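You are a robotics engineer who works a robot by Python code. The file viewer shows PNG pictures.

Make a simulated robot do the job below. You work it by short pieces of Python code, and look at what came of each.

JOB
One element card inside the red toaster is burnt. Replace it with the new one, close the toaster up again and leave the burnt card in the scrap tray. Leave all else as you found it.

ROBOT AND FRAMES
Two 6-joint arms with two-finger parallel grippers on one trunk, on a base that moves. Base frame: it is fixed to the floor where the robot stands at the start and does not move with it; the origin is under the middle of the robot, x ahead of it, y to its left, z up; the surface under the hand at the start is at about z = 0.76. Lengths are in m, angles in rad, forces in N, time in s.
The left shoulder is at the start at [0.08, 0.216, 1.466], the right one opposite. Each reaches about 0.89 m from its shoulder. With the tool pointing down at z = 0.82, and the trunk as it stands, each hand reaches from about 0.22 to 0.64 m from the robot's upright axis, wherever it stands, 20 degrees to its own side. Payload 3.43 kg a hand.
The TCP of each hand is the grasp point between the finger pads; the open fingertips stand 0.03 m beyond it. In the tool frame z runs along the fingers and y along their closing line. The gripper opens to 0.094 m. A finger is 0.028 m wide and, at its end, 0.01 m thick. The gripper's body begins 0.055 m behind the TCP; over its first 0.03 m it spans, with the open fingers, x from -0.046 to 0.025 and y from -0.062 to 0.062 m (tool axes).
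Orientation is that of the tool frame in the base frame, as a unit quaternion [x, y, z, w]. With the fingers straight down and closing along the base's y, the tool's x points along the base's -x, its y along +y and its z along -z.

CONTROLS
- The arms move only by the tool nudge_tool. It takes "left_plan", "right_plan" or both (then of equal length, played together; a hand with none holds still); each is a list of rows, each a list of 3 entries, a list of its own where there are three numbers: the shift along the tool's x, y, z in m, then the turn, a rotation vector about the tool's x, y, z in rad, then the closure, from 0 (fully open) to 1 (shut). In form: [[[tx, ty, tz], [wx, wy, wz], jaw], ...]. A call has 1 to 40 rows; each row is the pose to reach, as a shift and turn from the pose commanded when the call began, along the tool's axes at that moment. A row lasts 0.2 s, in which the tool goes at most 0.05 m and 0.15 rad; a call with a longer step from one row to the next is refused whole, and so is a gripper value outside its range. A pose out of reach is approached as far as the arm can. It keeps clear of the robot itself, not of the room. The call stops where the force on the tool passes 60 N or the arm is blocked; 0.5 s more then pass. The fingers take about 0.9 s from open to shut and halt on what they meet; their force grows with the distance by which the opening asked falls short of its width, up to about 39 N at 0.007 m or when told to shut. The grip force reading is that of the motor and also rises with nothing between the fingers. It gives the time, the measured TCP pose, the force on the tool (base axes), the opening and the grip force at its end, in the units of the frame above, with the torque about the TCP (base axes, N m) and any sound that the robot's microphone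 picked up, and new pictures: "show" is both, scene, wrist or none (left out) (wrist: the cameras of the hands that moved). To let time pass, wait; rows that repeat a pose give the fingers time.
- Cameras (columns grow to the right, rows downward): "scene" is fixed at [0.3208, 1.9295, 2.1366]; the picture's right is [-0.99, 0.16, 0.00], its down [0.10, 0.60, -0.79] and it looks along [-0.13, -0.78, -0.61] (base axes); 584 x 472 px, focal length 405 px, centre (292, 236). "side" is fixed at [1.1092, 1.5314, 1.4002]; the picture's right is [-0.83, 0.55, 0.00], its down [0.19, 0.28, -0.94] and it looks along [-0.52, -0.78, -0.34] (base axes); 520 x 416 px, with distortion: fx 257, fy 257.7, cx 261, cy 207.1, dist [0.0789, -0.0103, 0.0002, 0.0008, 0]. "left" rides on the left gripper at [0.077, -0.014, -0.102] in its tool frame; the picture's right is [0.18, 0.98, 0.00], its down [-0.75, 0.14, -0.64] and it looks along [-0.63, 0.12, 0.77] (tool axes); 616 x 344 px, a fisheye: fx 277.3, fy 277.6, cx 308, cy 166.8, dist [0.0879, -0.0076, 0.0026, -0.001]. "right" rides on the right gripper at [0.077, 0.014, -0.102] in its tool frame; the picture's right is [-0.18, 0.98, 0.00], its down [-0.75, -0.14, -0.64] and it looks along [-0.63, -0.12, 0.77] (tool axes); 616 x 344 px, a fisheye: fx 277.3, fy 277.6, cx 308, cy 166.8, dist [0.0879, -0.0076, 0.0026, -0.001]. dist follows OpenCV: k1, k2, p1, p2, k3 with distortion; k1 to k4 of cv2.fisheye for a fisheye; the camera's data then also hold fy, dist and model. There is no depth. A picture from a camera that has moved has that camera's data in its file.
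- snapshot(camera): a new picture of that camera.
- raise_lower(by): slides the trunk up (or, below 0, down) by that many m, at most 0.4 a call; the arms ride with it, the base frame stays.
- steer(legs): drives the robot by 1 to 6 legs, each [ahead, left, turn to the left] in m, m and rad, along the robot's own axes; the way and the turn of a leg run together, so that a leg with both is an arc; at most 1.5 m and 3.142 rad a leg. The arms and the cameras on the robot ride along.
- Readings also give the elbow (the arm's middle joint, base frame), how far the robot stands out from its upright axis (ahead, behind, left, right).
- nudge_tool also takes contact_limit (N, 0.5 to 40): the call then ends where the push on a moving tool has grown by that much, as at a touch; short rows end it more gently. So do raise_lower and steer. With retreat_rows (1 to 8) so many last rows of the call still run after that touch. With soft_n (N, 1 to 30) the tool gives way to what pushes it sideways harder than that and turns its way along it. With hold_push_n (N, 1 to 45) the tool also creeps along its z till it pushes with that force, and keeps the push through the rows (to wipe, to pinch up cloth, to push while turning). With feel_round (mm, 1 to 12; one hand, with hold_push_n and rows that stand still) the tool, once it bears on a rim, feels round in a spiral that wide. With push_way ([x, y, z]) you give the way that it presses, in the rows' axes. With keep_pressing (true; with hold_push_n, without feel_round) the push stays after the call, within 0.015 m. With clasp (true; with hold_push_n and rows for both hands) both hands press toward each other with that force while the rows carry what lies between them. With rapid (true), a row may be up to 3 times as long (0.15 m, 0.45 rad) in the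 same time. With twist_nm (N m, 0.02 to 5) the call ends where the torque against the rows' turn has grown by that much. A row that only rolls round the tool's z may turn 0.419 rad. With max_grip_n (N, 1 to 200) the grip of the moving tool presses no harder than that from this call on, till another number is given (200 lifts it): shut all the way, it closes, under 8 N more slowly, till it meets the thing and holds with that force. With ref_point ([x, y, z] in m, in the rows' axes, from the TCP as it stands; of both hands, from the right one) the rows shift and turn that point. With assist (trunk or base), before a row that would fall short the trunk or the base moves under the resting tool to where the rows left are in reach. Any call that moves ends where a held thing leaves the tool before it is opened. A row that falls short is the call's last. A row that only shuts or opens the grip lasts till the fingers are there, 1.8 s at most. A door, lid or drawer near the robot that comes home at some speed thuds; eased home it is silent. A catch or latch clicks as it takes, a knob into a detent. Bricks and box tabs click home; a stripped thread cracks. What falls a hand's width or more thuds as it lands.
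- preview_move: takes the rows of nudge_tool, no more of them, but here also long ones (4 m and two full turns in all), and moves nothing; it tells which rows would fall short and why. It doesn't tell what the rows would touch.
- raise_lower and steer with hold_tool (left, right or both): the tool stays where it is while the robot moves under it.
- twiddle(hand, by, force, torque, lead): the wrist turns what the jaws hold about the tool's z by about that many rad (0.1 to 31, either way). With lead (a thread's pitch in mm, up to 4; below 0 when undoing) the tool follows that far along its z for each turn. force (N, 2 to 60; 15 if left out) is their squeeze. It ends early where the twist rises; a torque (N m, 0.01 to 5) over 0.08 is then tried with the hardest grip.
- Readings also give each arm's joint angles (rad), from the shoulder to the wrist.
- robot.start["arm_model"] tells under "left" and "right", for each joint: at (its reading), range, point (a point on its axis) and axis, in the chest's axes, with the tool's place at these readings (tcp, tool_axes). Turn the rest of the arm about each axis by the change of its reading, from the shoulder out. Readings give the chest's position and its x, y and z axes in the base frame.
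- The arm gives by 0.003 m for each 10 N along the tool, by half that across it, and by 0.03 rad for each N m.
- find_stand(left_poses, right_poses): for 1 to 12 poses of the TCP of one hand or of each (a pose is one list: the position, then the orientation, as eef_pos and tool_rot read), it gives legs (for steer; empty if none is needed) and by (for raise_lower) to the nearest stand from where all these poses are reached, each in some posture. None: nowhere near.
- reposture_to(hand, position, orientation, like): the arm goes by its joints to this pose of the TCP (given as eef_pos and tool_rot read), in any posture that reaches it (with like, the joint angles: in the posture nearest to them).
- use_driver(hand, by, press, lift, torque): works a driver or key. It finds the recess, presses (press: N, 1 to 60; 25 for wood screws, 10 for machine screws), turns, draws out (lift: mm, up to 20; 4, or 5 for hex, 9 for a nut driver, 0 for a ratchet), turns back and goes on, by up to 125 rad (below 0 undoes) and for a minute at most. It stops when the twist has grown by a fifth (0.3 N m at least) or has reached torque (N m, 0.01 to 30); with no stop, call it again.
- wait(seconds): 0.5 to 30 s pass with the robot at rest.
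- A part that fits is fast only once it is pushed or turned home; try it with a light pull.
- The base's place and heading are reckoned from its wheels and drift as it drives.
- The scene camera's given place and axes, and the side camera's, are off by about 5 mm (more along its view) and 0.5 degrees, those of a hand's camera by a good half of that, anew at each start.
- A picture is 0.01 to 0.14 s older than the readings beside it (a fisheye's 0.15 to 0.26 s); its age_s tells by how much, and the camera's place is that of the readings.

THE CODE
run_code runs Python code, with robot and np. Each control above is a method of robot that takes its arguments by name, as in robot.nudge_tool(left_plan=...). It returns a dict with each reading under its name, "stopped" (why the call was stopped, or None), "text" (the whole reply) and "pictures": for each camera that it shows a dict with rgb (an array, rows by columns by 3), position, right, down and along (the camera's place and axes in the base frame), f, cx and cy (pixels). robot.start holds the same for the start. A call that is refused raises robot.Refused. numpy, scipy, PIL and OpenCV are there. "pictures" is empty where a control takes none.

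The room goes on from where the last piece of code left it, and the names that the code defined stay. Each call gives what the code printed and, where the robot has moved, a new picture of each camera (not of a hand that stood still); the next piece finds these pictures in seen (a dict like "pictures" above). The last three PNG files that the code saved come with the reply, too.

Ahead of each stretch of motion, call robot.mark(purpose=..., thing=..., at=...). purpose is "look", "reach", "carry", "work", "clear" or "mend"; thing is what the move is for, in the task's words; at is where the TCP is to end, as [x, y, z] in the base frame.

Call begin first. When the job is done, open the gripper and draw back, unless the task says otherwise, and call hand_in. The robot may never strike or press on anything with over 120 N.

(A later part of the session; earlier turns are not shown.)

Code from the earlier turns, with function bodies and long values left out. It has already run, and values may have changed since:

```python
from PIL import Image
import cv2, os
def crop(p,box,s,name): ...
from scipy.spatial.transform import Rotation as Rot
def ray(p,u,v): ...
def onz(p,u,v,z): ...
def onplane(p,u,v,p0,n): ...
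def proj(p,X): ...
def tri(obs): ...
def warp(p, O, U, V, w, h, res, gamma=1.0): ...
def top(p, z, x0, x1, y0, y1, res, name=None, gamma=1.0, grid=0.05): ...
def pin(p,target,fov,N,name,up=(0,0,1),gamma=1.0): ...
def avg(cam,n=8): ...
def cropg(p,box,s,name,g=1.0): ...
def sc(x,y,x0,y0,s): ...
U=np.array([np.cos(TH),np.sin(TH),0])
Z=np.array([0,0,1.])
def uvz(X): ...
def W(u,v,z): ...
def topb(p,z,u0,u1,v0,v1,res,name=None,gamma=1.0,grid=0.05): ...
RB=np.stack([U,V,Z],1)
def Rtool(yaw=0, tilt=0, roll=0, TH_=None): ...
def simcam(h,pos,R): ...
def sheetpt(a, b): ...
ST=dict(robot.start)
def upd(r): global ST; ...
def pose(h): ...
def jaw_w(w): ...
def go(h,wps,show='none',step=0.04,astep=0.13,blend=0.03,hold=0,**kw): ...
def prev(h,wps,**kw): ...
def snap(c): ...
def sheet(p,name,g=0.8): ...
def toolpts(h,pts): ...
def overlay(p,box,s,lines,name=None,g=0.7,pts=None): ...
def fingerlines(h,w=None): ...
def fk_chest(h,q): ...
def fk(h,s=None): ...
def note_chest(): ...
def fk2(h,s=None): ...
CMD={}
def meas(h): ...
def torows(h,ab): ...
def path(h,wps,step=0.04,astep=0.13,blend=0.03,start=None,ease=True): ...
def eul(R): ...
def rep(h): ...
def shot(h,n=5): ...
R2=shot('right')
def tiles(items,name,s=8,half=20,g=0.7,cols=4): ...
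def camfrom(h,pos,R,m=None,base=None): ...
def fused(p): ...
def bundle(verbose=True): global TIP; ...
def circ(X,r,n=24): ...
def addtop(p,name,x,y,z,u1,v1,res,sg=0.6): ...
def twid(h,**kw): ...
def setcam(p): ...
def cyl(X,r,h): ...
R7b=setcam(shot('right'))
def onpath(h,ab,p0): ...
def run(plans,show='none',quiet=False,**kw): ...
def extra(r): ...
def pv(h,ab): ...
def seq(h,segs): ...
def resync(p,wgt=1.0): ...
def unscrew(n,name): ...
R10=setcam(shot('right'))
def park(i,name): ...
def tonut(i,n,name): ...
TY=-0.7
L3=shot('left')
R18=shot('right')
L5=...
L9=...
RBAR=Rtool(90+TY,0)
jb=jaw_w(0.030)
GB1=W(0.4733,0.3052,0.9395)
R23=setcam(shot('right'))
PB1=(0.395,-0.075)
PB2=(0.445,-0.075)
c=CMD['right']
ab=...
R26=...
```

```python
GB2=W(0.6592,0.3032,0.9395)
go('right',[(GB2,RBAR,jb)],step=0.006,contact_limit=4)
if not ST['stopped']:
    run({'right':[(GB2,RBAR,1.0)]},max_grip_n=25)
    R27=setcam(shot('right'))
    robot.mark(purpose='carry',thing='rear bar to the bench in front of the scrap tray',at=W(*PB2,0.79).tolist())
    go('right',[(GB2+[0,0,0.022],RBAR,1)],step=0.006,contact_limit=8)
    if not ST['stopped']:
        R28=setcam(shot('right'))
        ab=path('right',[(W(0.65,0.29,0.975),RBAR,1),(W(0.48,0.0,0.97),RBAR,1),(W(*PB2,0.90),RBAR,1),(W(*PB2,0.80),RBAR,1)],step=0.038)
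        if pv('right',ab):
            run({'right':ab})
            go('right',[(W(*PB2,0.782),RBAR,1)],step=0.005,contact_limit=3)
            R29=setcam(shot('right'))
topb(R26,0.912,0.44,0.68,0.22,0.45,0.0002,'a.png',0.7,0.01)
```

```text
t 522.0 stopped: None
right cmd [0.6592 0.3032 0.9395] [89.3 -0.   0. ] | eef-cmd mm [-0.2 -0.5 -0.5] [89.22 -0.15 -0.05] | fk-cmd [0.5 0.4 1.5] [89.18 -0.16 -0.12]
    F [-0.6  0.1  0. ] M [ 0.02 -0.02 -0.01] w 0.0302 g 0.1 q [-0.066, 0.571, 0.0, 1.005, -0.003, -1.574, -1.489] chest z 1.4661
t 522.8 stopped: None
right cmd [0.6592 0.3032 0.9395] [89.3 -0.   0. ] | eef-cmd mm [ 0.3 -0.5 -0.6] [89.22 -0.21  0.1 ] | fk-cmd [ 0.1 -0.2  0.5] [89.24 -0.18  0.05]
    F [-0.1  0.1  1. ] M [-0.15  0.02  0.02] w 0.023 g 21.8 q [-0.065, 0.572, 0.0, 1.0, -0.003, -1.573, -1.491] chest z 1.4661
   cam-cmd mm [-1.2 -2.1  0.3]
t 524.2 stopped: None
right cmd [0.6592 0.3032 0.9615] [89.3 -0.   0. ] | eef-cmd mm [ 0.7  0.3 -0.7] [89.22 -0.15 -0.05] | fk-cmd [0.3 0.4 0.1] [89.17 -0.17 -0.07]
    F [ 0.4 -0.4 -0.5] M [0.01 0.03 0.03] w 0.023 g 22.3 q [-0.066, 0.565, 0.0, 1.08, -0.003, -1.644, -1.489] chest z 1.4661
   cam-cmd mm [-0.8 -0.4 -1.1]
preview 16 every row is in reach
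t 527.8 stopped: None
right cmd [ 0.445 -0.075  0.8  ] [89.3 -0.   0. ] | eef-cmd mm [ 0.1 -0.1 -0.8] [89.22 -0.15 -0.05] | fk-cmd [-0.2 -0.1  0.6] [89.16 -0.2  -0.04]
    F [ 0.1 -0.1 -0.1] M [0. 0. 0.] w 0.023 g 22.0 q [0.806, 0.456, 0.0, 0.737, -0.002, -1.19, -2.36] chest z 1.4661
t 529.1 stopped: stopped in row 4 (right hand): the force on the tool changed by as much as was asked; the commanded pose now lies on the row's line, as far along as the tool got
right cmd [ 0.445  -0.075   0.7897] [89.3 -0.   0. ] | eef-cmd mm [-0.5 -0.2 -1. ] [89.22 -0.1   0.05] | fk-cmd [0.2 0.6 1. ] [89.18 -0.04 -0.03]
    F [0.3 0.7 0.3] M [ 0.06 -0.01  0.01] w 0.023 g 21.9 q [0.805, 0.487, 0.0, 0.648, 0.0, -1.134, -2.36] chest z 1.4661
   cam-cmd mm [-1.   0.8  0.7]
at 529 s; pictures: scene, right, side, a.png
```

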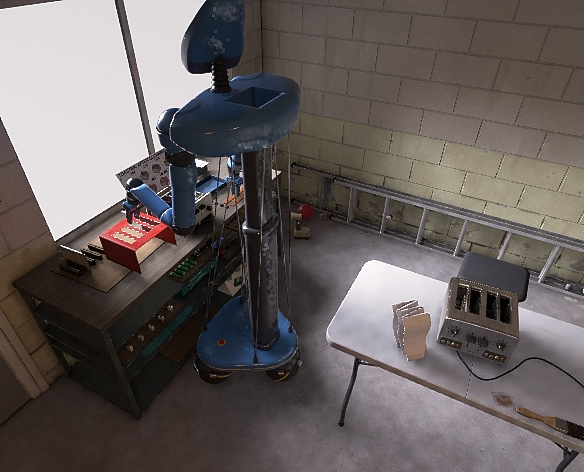

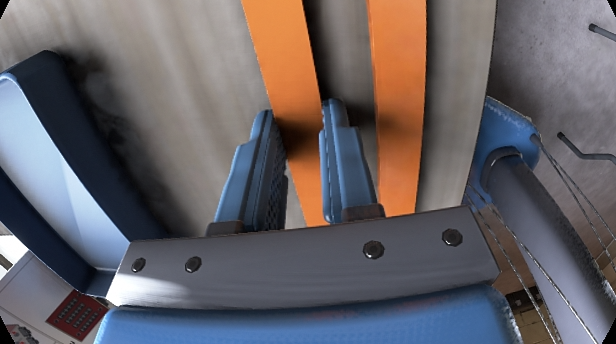

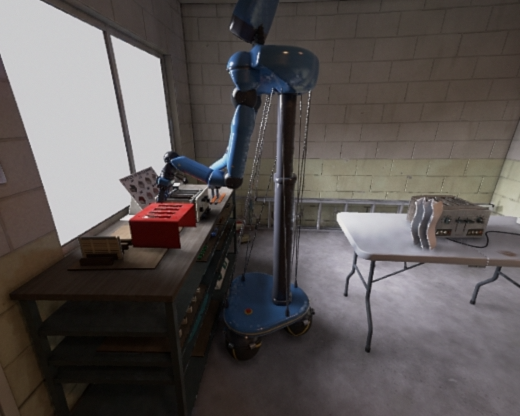

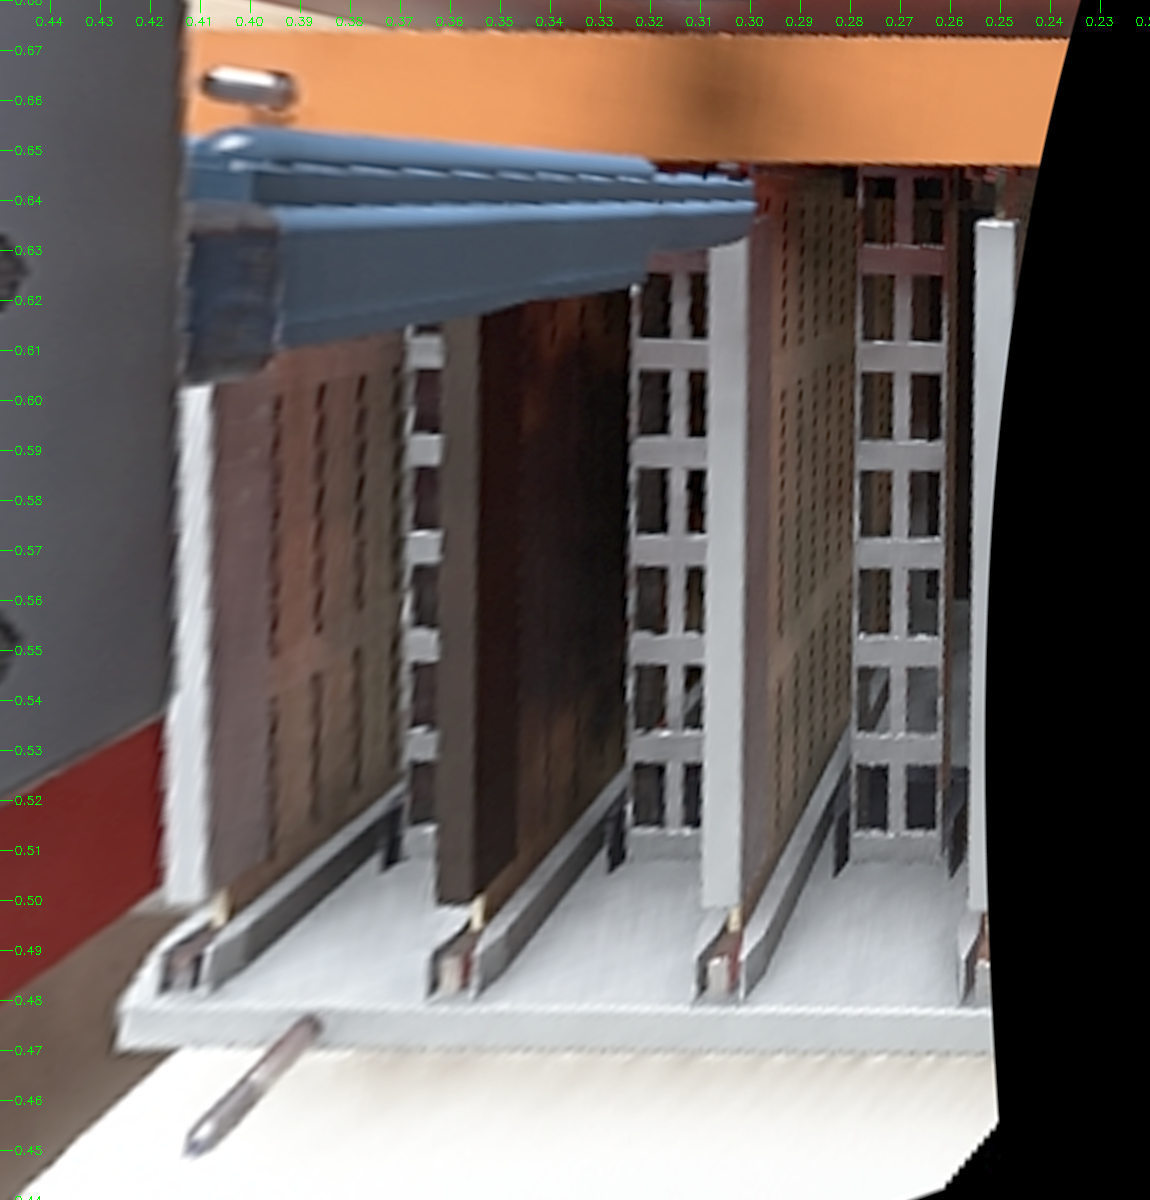

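```python
REL2=(CMD['right'][0].copy(),CMD['right'][1].copy())
a=topb(R2,0.795,0.54,0.76,-0.21,0.11,0.0004,None,0.7,0.02); b=topb(R18,0.795,0.54,0.76,-0.21,0.11,0.0004,None,0.7,0.02)
c_=topb(R29,0.795,0.54,0.76,-0.21,0.11,0.0004,None,0.7,0.02); d_=topb(R7b,0.795,0.54,0.76,-0.21,0.11,0.0004,None,0.7,0.02)
Image.fromarray(np.vstack([np.hstack([a,b]),np.hstack([c_,d_])])).save('a.png')
def side(p,v,u0,u1,z0,z1,res,g=0.7,yaw=0,uc=0.755):
    A=Rot.from_euler('z',yaw,degrees=True).as_matrix()@U
    O=W(uc,v,z1)+A*(u1-uc)
    im=warp(p,O,-A,-Z,u1-u0,z1-z0,res,g).copy()
    for x in np.arange(np.ceil(u0/0.02)*0.02,u1,0.02):
        c=int(round((u1-x)/res)); cv2.line(im,(c,0),(c,12),(0,255,0),1); cv2.putText(im,'%.2f'%x,(c-15,25),0,0.4,(0,255,0),1)
    for y in np.arange(np.ceil(z0/0.02)*0.02,z1,0.02):
        r=int(round((z1-y)/res)); cv2.line(im,(0,r),(12,r),(0,255,0),1); cv2.putText(im,'%.2f'%y,(14,r+4),0,0.4,(0,255,0),1)
    return im
ims=[side(p,0.872,0.64,0.88,0.75,0.92,0.0003,yaw=2) for p in (L3,L9,L5,R10)]
Image.fromarray(np.vstack([np.hstack(ims[:2]),np.hstack(ims[2:])])).save('b.png')
```

```text
at 529 s; pictures: a.png, b.png
```

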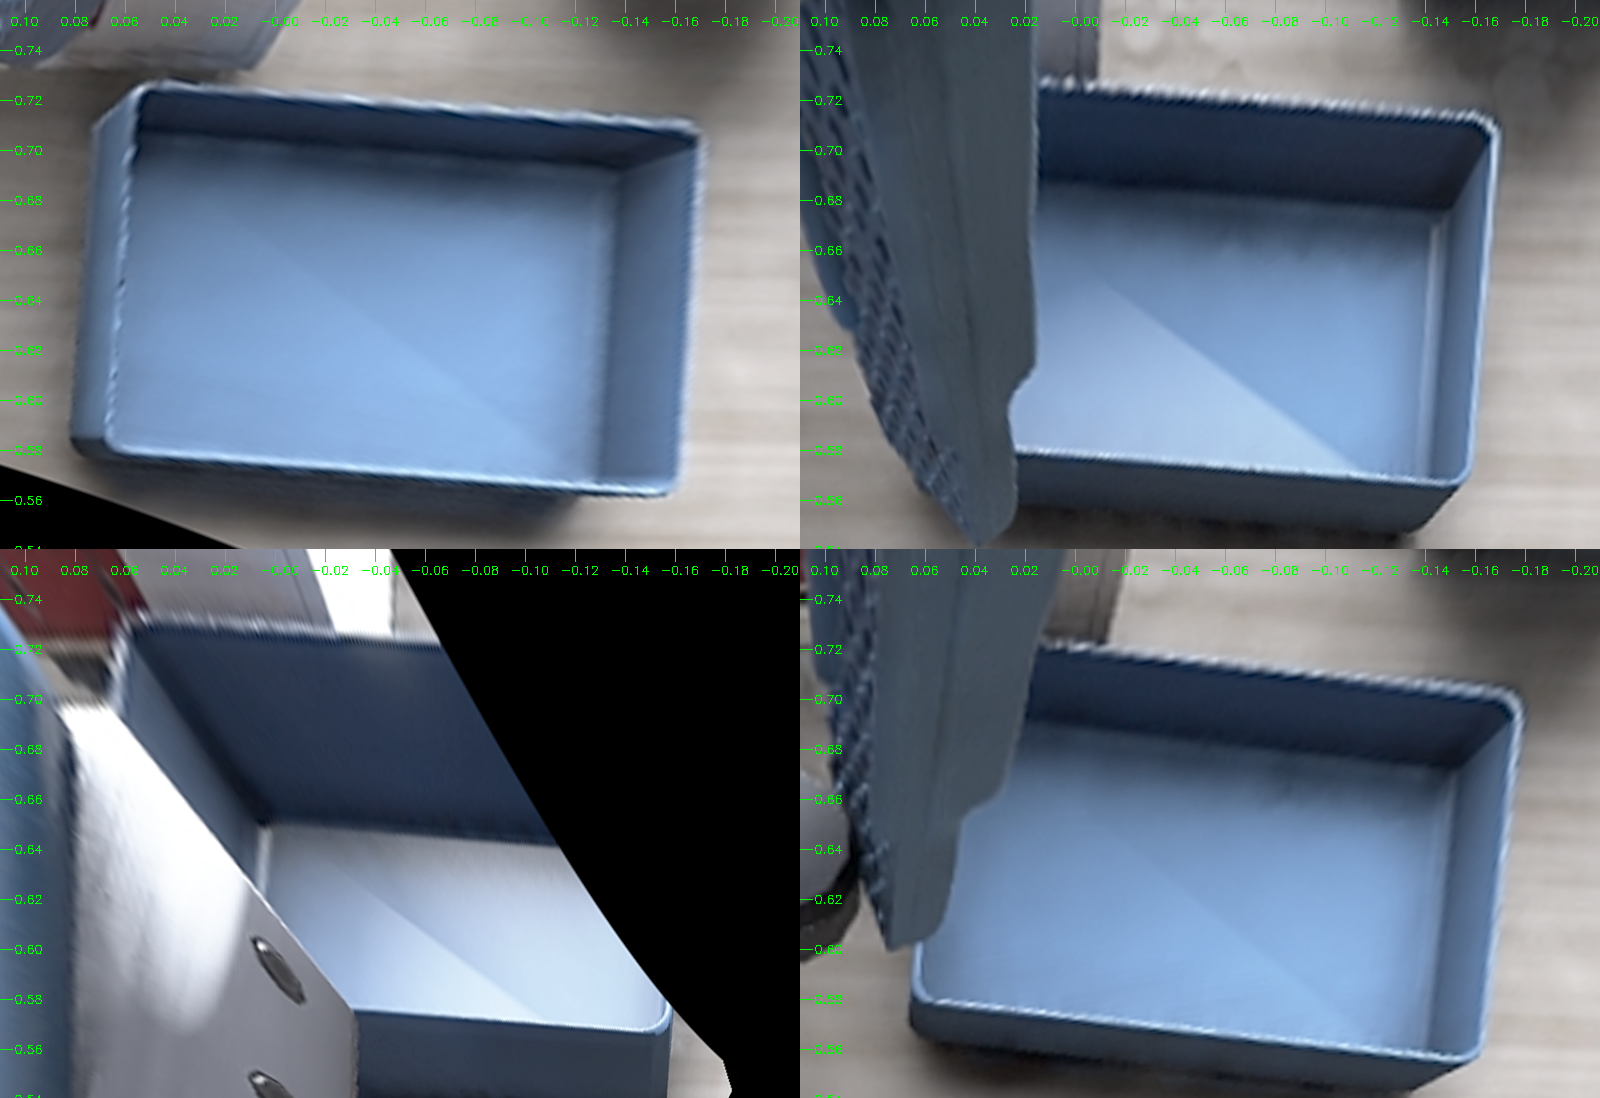

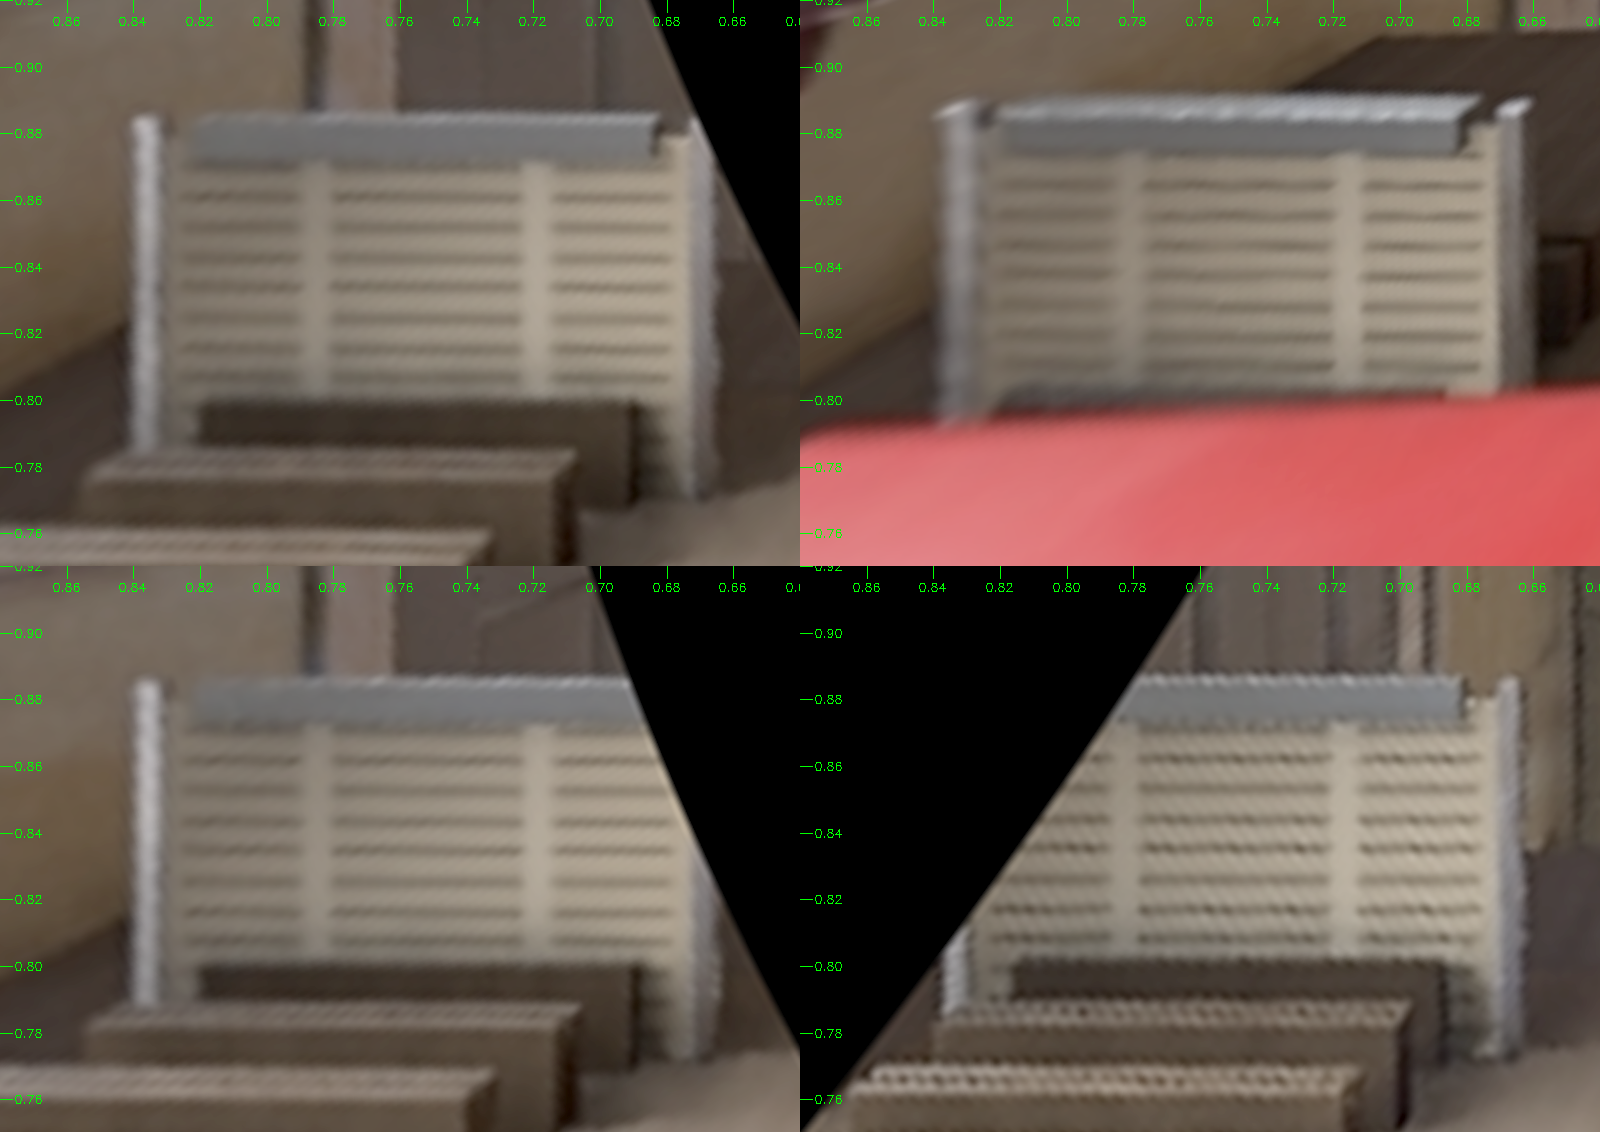

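```python
RCARD=Rtool(TY-0.1,15); jk=jaw_w(0.028)
c=CMD['right']; ab=[(c[0],c[1],jb)]
ab+=path('right',[(W(*PB2,0.86),RBAR,jb),(W(0.47,0.03,0.975),Rtool(65,0),jb),(W(0.55,0.34,0.985),RCARD,jk),(W(0.563,0.358,0.96),RCARD,jk)],start=ab[-1],blend=0.02); ab.append(ab[-1])
if pv('right',ab):
    robot.mark(purpose='reach',thing='burnt element card',at=W(0.563,0.358,0.92).tolist())
    run({'right':ab})
    R30=shot('right'); resync(R30,0.7); setcam(R30)
    topb(R30,0.912,0.46,0.69,0.23,0.45,0.0002,'a.png',0.7,0.01)
```

```text
preview 19 every row is in reach
t 533.8 stopped: None
right cmd [0.563 0.358 0.96 ] [-0.8 15.   0. ] | eef-cmd mm [-0.7  0.  -0.1] [-1.2  15.12  0.18] | fk-cmd [-0.6  0.1  0. ] [-0.96 15.04  0.  ]
    F [-0.6  0.2 -0.1] M [-0.   -0.01 -0.02] w 0.0284 g 0.1 q [-0.227, 0.141, 0.0, 1.688, -0.063, -1.574, 0.237] chest z 1.4661
   cam-cmd mm [-2.4  0.5 -1. ]
resync [-1.   0.1 -0.2]
at 534 s; pictures: scene, right, side, a.png
```

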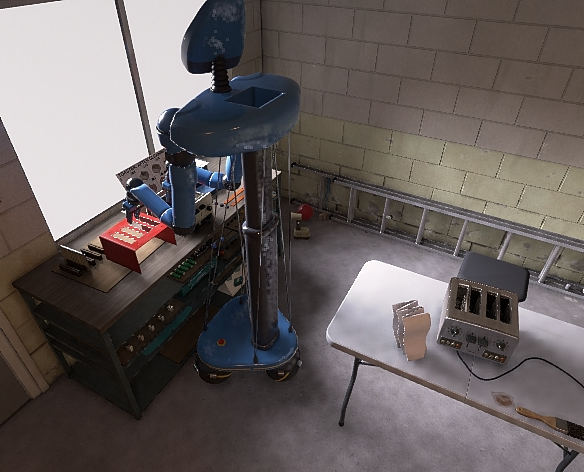

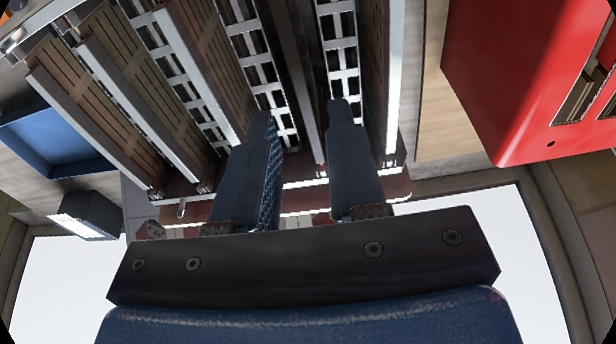

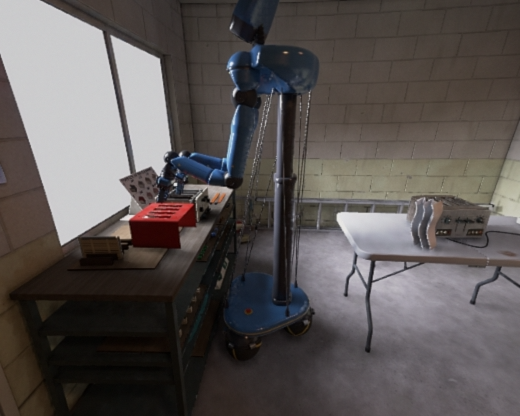

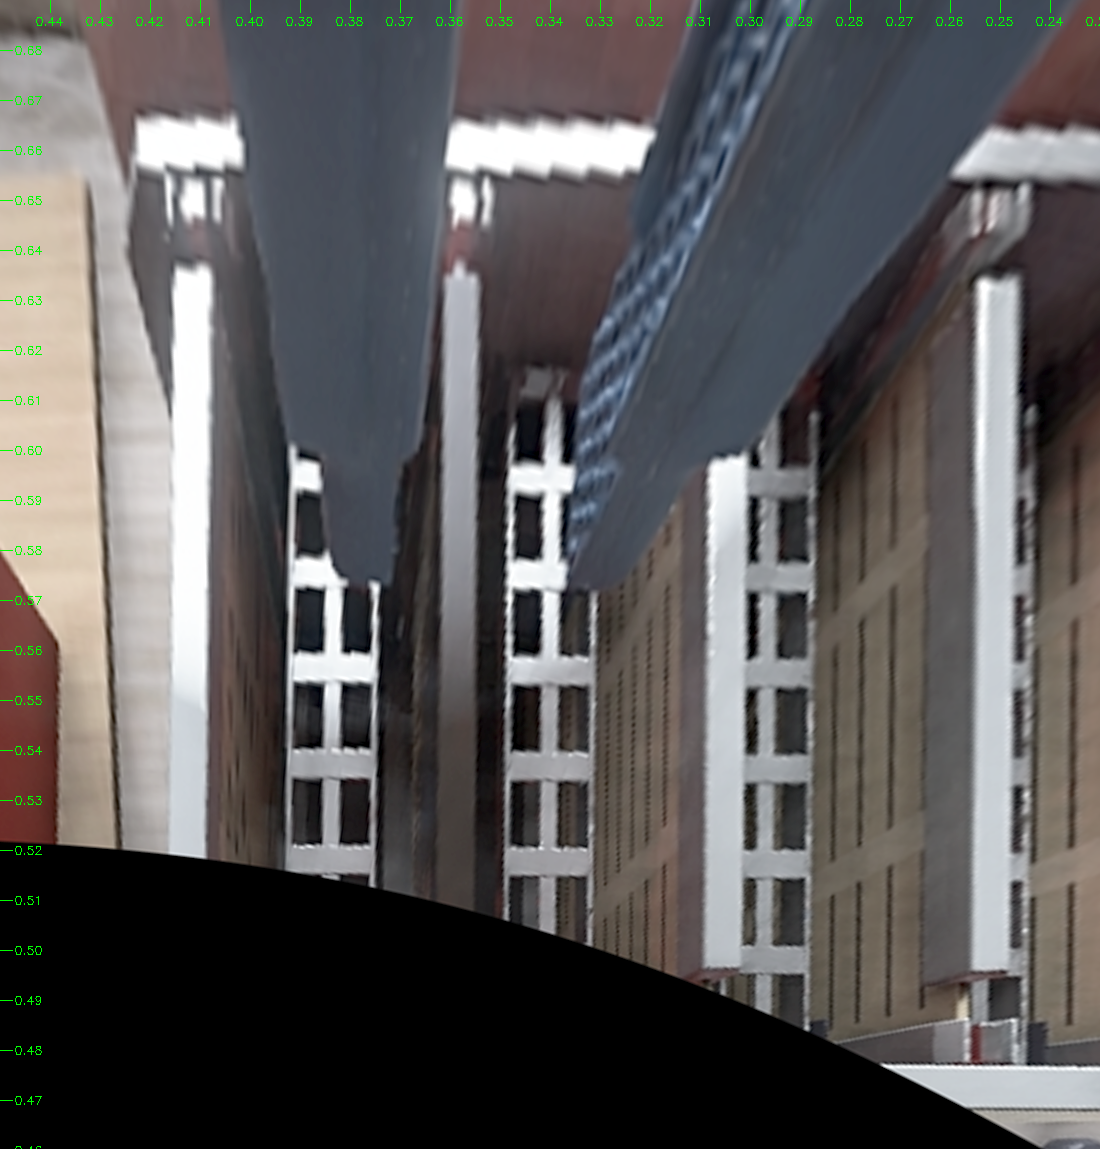

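```python
GK=W(0.5622,0.3582,0.9196)
go('right',[(GK,RCARD,jk)],step=0.012,contact_limit=4)
if not ST['stopped']:
    run({'right':[(GK,RCARD,1.0)]},max_grip_n=35)
    R31=setcam(shot('right'))
    robot.mark(purpose='carry',thing='burnt element card, up out of the toaster',at=(GK+[0,0,0.135]).tolist())
    go('right',[(GK+[0,0,0.02],RCARD,1)],step=0.005,contact_limit=14)
    R32=setcam(shot('right'))
    Image.fromarray(np.hstack([cropg(R31,(200,0,420,240),3,None,0.6),cropg(R32,(200,0,420,240),3,None,0.6)])).save('a.png')
```

```text
t 535.8 stopped: None
right cmd [0.5622 0.3582 0.9196] [-0.8 15.   0. ] | eef-cmd mm [1.4 1.  0.7] [-1.03 15.15  0.05] | fk-cmd [0.9 0.1 0.3] [-1.04 15.05  0.05]
    F [ 0.4 -0.4 -0.2] M [ 0.02  0.01 -0.01] w 0.0284 g 0.1 q [-0.227, 0.134, 0.0, 1.571, -0.063, -1.45, 0.246] chest z 1.4661
t 537.0 stopped: None
right cmd [0.5622 0.3582 0.9196] [-0.8 15.   0. ] | eef-cmd mm [2. 1. 1.] [-1.04 15.    0.13] | fk-cmd [1.6 0.3 1.1] [-0.92 15.05  0.02]
    F [-0.4 -0.2  0.1] M [ 0.03 -0.    0.02] w 0.0068 g 34.9 q [-0.227, 0.136, 0.0, 1.571, -0.063, -1.452, 0.244] chest z 1.4661
   cam-cmd mm [ 1.1 -0.6  0.8]
t 538.7 stopped: None
right cmd [0.5622 0.3582 0.9396] [-0.8 15.   0. ] | eef-cmd mm [0.2 0.9 0.3] [-0.81 15.05 -0.02] | fk-cmd [1.1 1.  1.4] [-0.87 15.04  0.01]
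    F [0.  0.5 0.8] M [-0.04  0.06 -0.01] w 0.0068 g 35.0 q [-0.229, 0.138, 0.0, 1.632, -0.063, -1.515, 0.241] chest z 1.4661
   cam-cmd mm [ 1.3  0.1 -1.4]
at 539 s; pictures: scene, right, side, a.png
```

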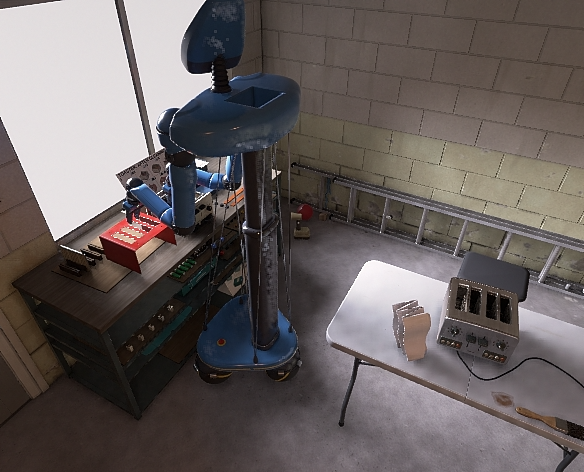

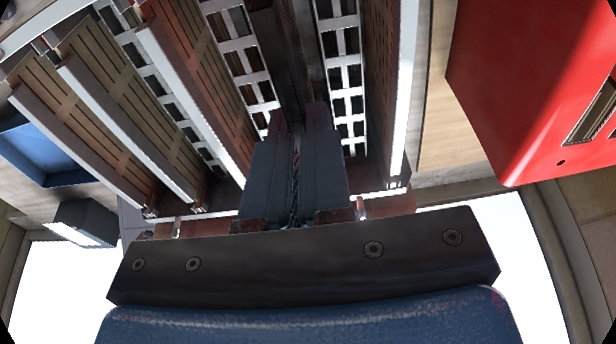

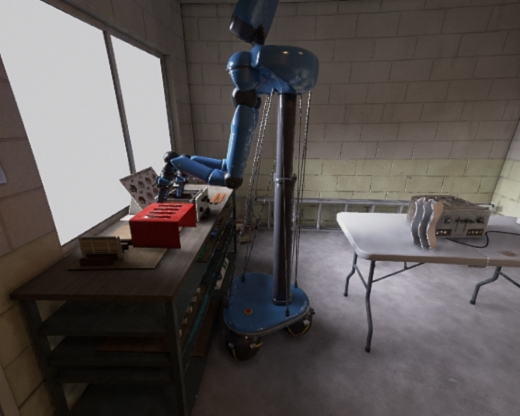

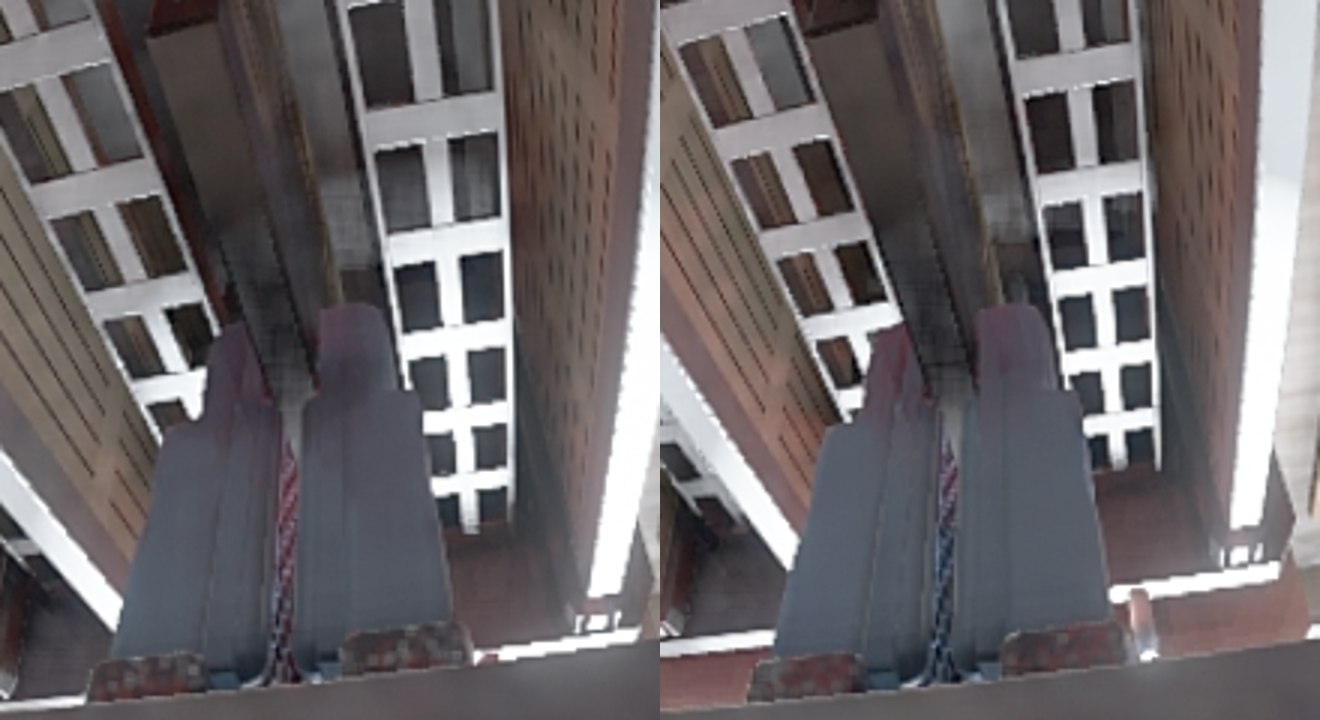

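```python
def Rcard(yaw,phi=0): return RB@Rot.from_euler('z',yaw,degrees=True).as_matrix()@Rot.from_euler('x',phi,degrees=True).as_matrix()
B0=W(0.566,0.3582,0.799); Q0=Rcard(TY-0.1)
offp=Q0.T@(GK-B0); offR=Q0.T@RCARD
def cardtool(B,yaw,phi):
    Q=Rcard(yaw,phi); return (B+Q@offp,Q@offR,1.0)
ab=path('right',[(GK+[0,0,0.15],RCARD,1)],step=0.025)
ab2=path('right',[cardtool(W(0.60,0.10,0.955),-55,8),cardtool(W(0.67,-0.054,0.90),-93.9,28),cardtool(W(0.702,-0.054,0.80),-93.9,40),cardtool(W(0.703,-0.054,0.783),-93.9,40)],start=ab[-1],step=0.035,astep=0.12)
if pv('right',ab+ab2):
    robot.mark(purpose='carry',thing='burnt element card to the scrap tray',at=cardtool(W(0.703,-0.054,0.768),-93.9,40)[0].tolist())
    run({'right':ab+ab2+[ab2[-1]]})
    R33=setcam(shot('right')); S1=avg('scene',4)
    Bq=W(0.703,-0.054,0.783); Q=Rcard(-93.9,40)
    outl=[Bq+Q@np.array(x) for x in [(-.086,0,0),(.086,0,0),(.086,0,.113),(-.086,0,.113),(-.086,0,0)]]
    dense=[a+(b-a)*t for a,b in zip(outl[:-1],outl[1:]) for t in np.linspace(0,1,10)]
    overlay(R33,(0,0,616,344),2,[dense],'a.png')
```

```text
preview 27 every row is in reach
t 544.5 stopped: None
right cmd [ 0.6259 -0.0449  0.8754] [-103.67   11.44   40.98] | eef-cmd mm [-0.2 -1.5  0. ] [-103.94   11.7    40.97] | fk-cmd [-0.1 -1.   0.3] [-103.93   11.66   41.01]
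    F [ 0.5  0.1 -0.8] M [-0.02  0.03 -0.03] w 0.0068 g 34.8 q [0.576, 0.358, 0.0, 0.97, 0.124, -0.595, 1.087] chest z 1.4657
   cam-cmd mm [ 0.7 -0.8 -0.7]
at 545 s; pictures: scene, right, side, a.png
```

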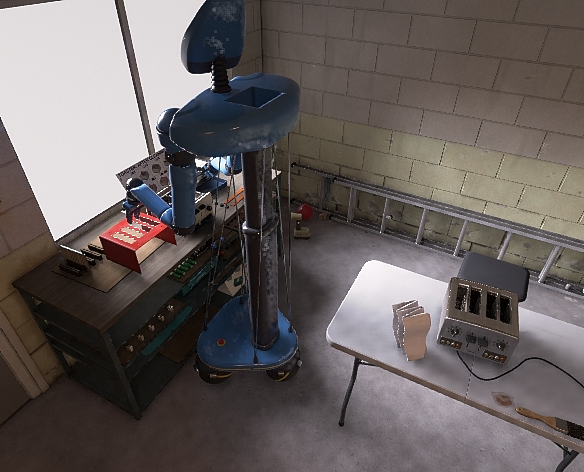

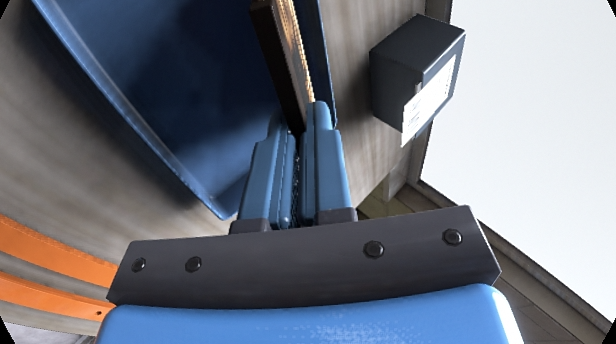

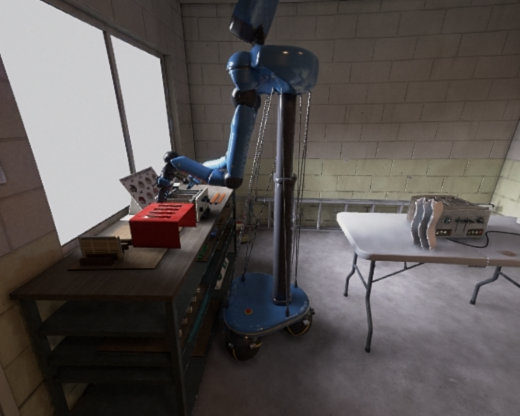

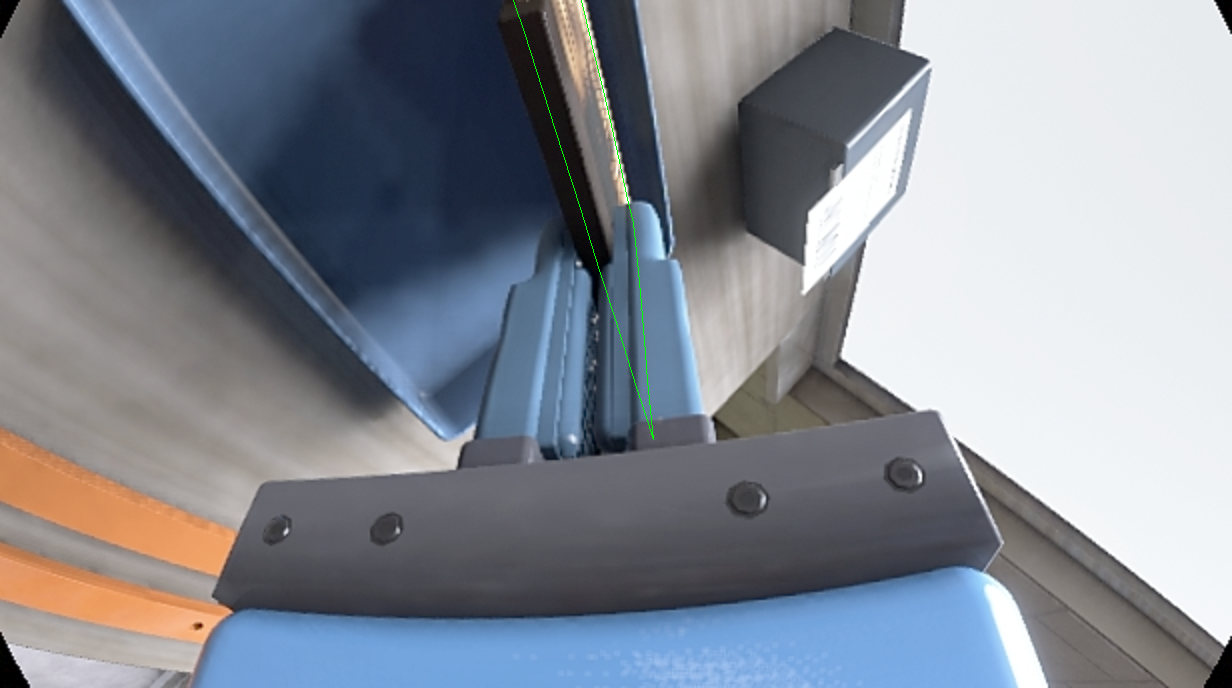

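```python
go('right',[cardtool(W(0.703,-0.054,0.760),-93.9,43)],step=0.004,contact_limit=1.5)
p,R=CMD['right']; Q=R@offR.T; Bn=p-Q@offp; print('B',uvz(Bn))
if ST['stopped']:
    upv=Q[:,2]; nrm=Q[:,1]
    jw=jaw_w(0.07)
    robot.mark(purpose='clear',thing='burnt element card, left lying in the scrap tray',at=(p+0.05*upv).tolist())
    ab=[(p,R,jw)]
    ab+=path('right',[(p+0.03*upv-0.008*nrm,R,jw),(p+0.06*upv-0.008*nrm,R,jw)],start=ab[-1],step=0.012)
    run({'right':ab})
    R34=setcam(shot('right'))
    topb(R34,0.77,0.54,0.76,-0.21,0.11,0.0003,'a.png',0.6,0.02)
```

```text
t 546.4 stopped: stopped in row 7 (right hand): the force on the tool changed by as much as was asked; the commanded pose now lies on the row's line, as far along as the tool got
right cmd [ 0.6228 -0.0447  0.8576] [-104.06   11.1    42.95] | eef-cmd mm [ 0.6 -0.9 -1. ] [-104.44   11.19   43.52] | fk-cmd [ 1.1 -0.9  0.7] [-104.4    11.18   43.53]
    F [ 0.3  0.3 -0.3] M [ 0.02  0.03 -0.02] w 0.0068 g 35.4 q [0.585, 0.367, 0.0, 0.878, 0.201, -0.478, 1.019] chest z 1.4657
B [ 0.703 -0.054  0.768]
t 549.5 stopped: None
right cmd [ 0.5768 -0.0416  0.8969] [-104.06   11.1    42.95] | eef-cmd mm [ 0.1 -1.1  1.6] [-104.46   10.88   43.75] | fk-cmd [ 0.8 -0.7  2. ] [-104.35   10.98   43.76]
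    F [0.  0.  0.3] M [0.02 0.03 0.02] w 0.07 g 0.1 q [0.642, 0.182, 0.0, 1.278, 0.213, -0.698, 0.995] chest z 1.4657
   cam-cmd mm [ 0.1 -2.   0.8]
at 550 s; pictures: scene, right, side, a.png
```

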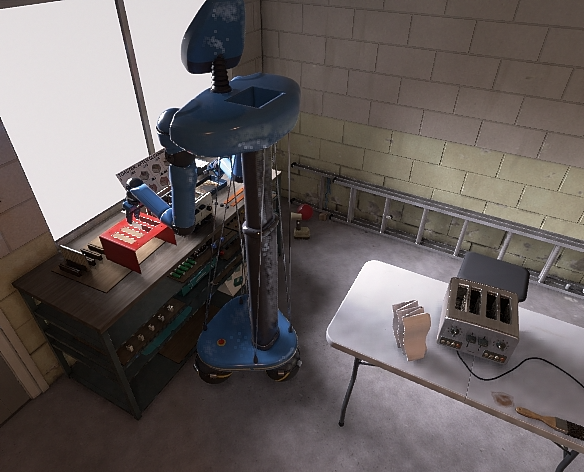

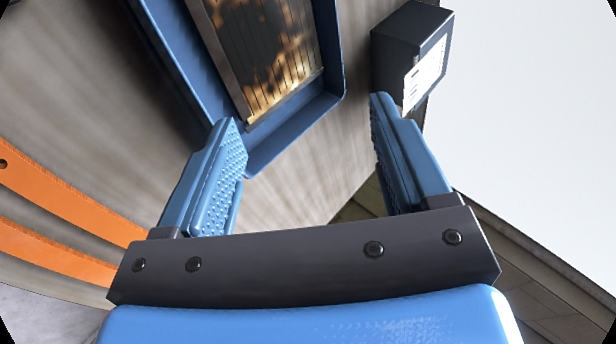

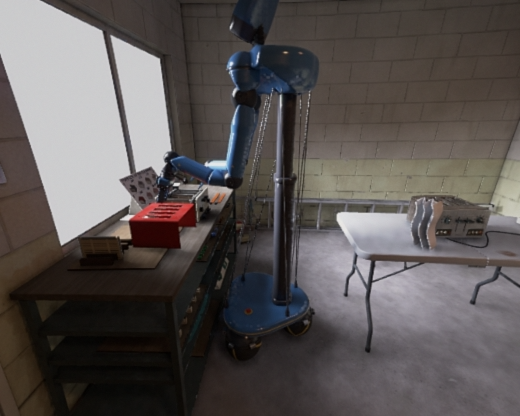

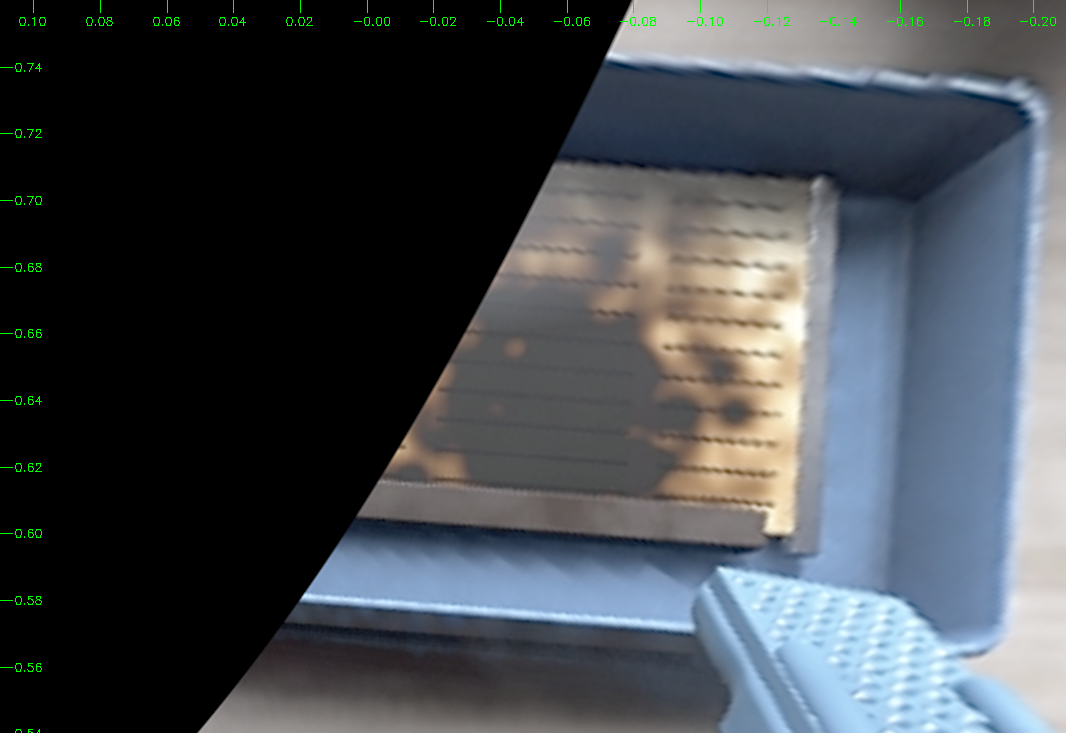

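```python
RBAR2=Rtool(-90+TY,0); RN=Rtool(2,20)
abr=path('right',[(W(0.52,-0.06,0.94),Rot.from_matrix([CMD['right'][1],RBAR2]).mean().as_matrix(),jaw_w(0.05)),(W(*PB2,0.94),RBAR2,jaw_w(0.04))])
abl=path('left',[(W(0.62,0.74,1.01),Rtool(1,20),jaw_w(0.04)),(W(0.746,0.875,0.972),RN,jaw_w(0.04))],step=0.035); abl.append(abl[-1])
if pv('right',abr) and pv('left',abl):
    robot.mark(purpose='reach',thing='new element card in the rack',at=W(0.746,0.875,0.892).tolist())
    run({'left':abl,'right':abr})
    L10=shot('left'); resync(L10,0.7); setcam(L10); R35=shot('right'); resync(R35,0.7); setcam(R35)
    topb(L10,0.885,0.64,0.87,0.80,0.95,0.0002,'a.png',0.6,0.01)
    topb(R35,0.772,0.35,0.50,-0.21,0.06,0.0002,'b.png',0.8,0.01)
```

```text
preview 8 every row is in reach
preview 11 every row is in reach
t 552.3 stopped: None
left cmd [0.746 0.875 0.972] [ 2. 20. -0.] | eef-cmd mm [ 0.7 -1.7 -2. ] [ 1.91 19.96 -0.18] | fk-cmd [ 1.2 -1.5 -1. ] [ 1.88 20.01 -0.23]
    F [0.6 0.3 0.6] M [ 0.03 -0.    0.01] w 0.0399 g 0.1 q [0.298, 0.752, 0.0, 0.737, 0.103, -1.154, -0.293] chest z 1.4657
right cmd [ 0.445 -0.075  0.94 ] [-90.7  -0.    0. ] | eef-cmd mm [ 0.4  0.8 -0.7] [-90.68  -0.21   0.61] | fk-cmd [ 0.1 -0.1 -0.5] [-90.77  -0.07   0.64]
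    F [ 0.4 -0.1  0.6] M [-0.02  0.04  0.  ] w 0.0402 g 0.1 q [0.81, 0.335, 0.0, 1.379, 0.009, -1.707, 0.777] chest z 1.4657
   cam-cmd mm [ 0.3 -1.5 -0.8]
resync [ 0.9 -1.6 -1.2]
   cam-cmd mm [-0.5 -0.7 -0.8]
resync [ 0.3  0.  -0.7]
at 552 s; pictures: scene, right, left, side, a.png, b.png
```

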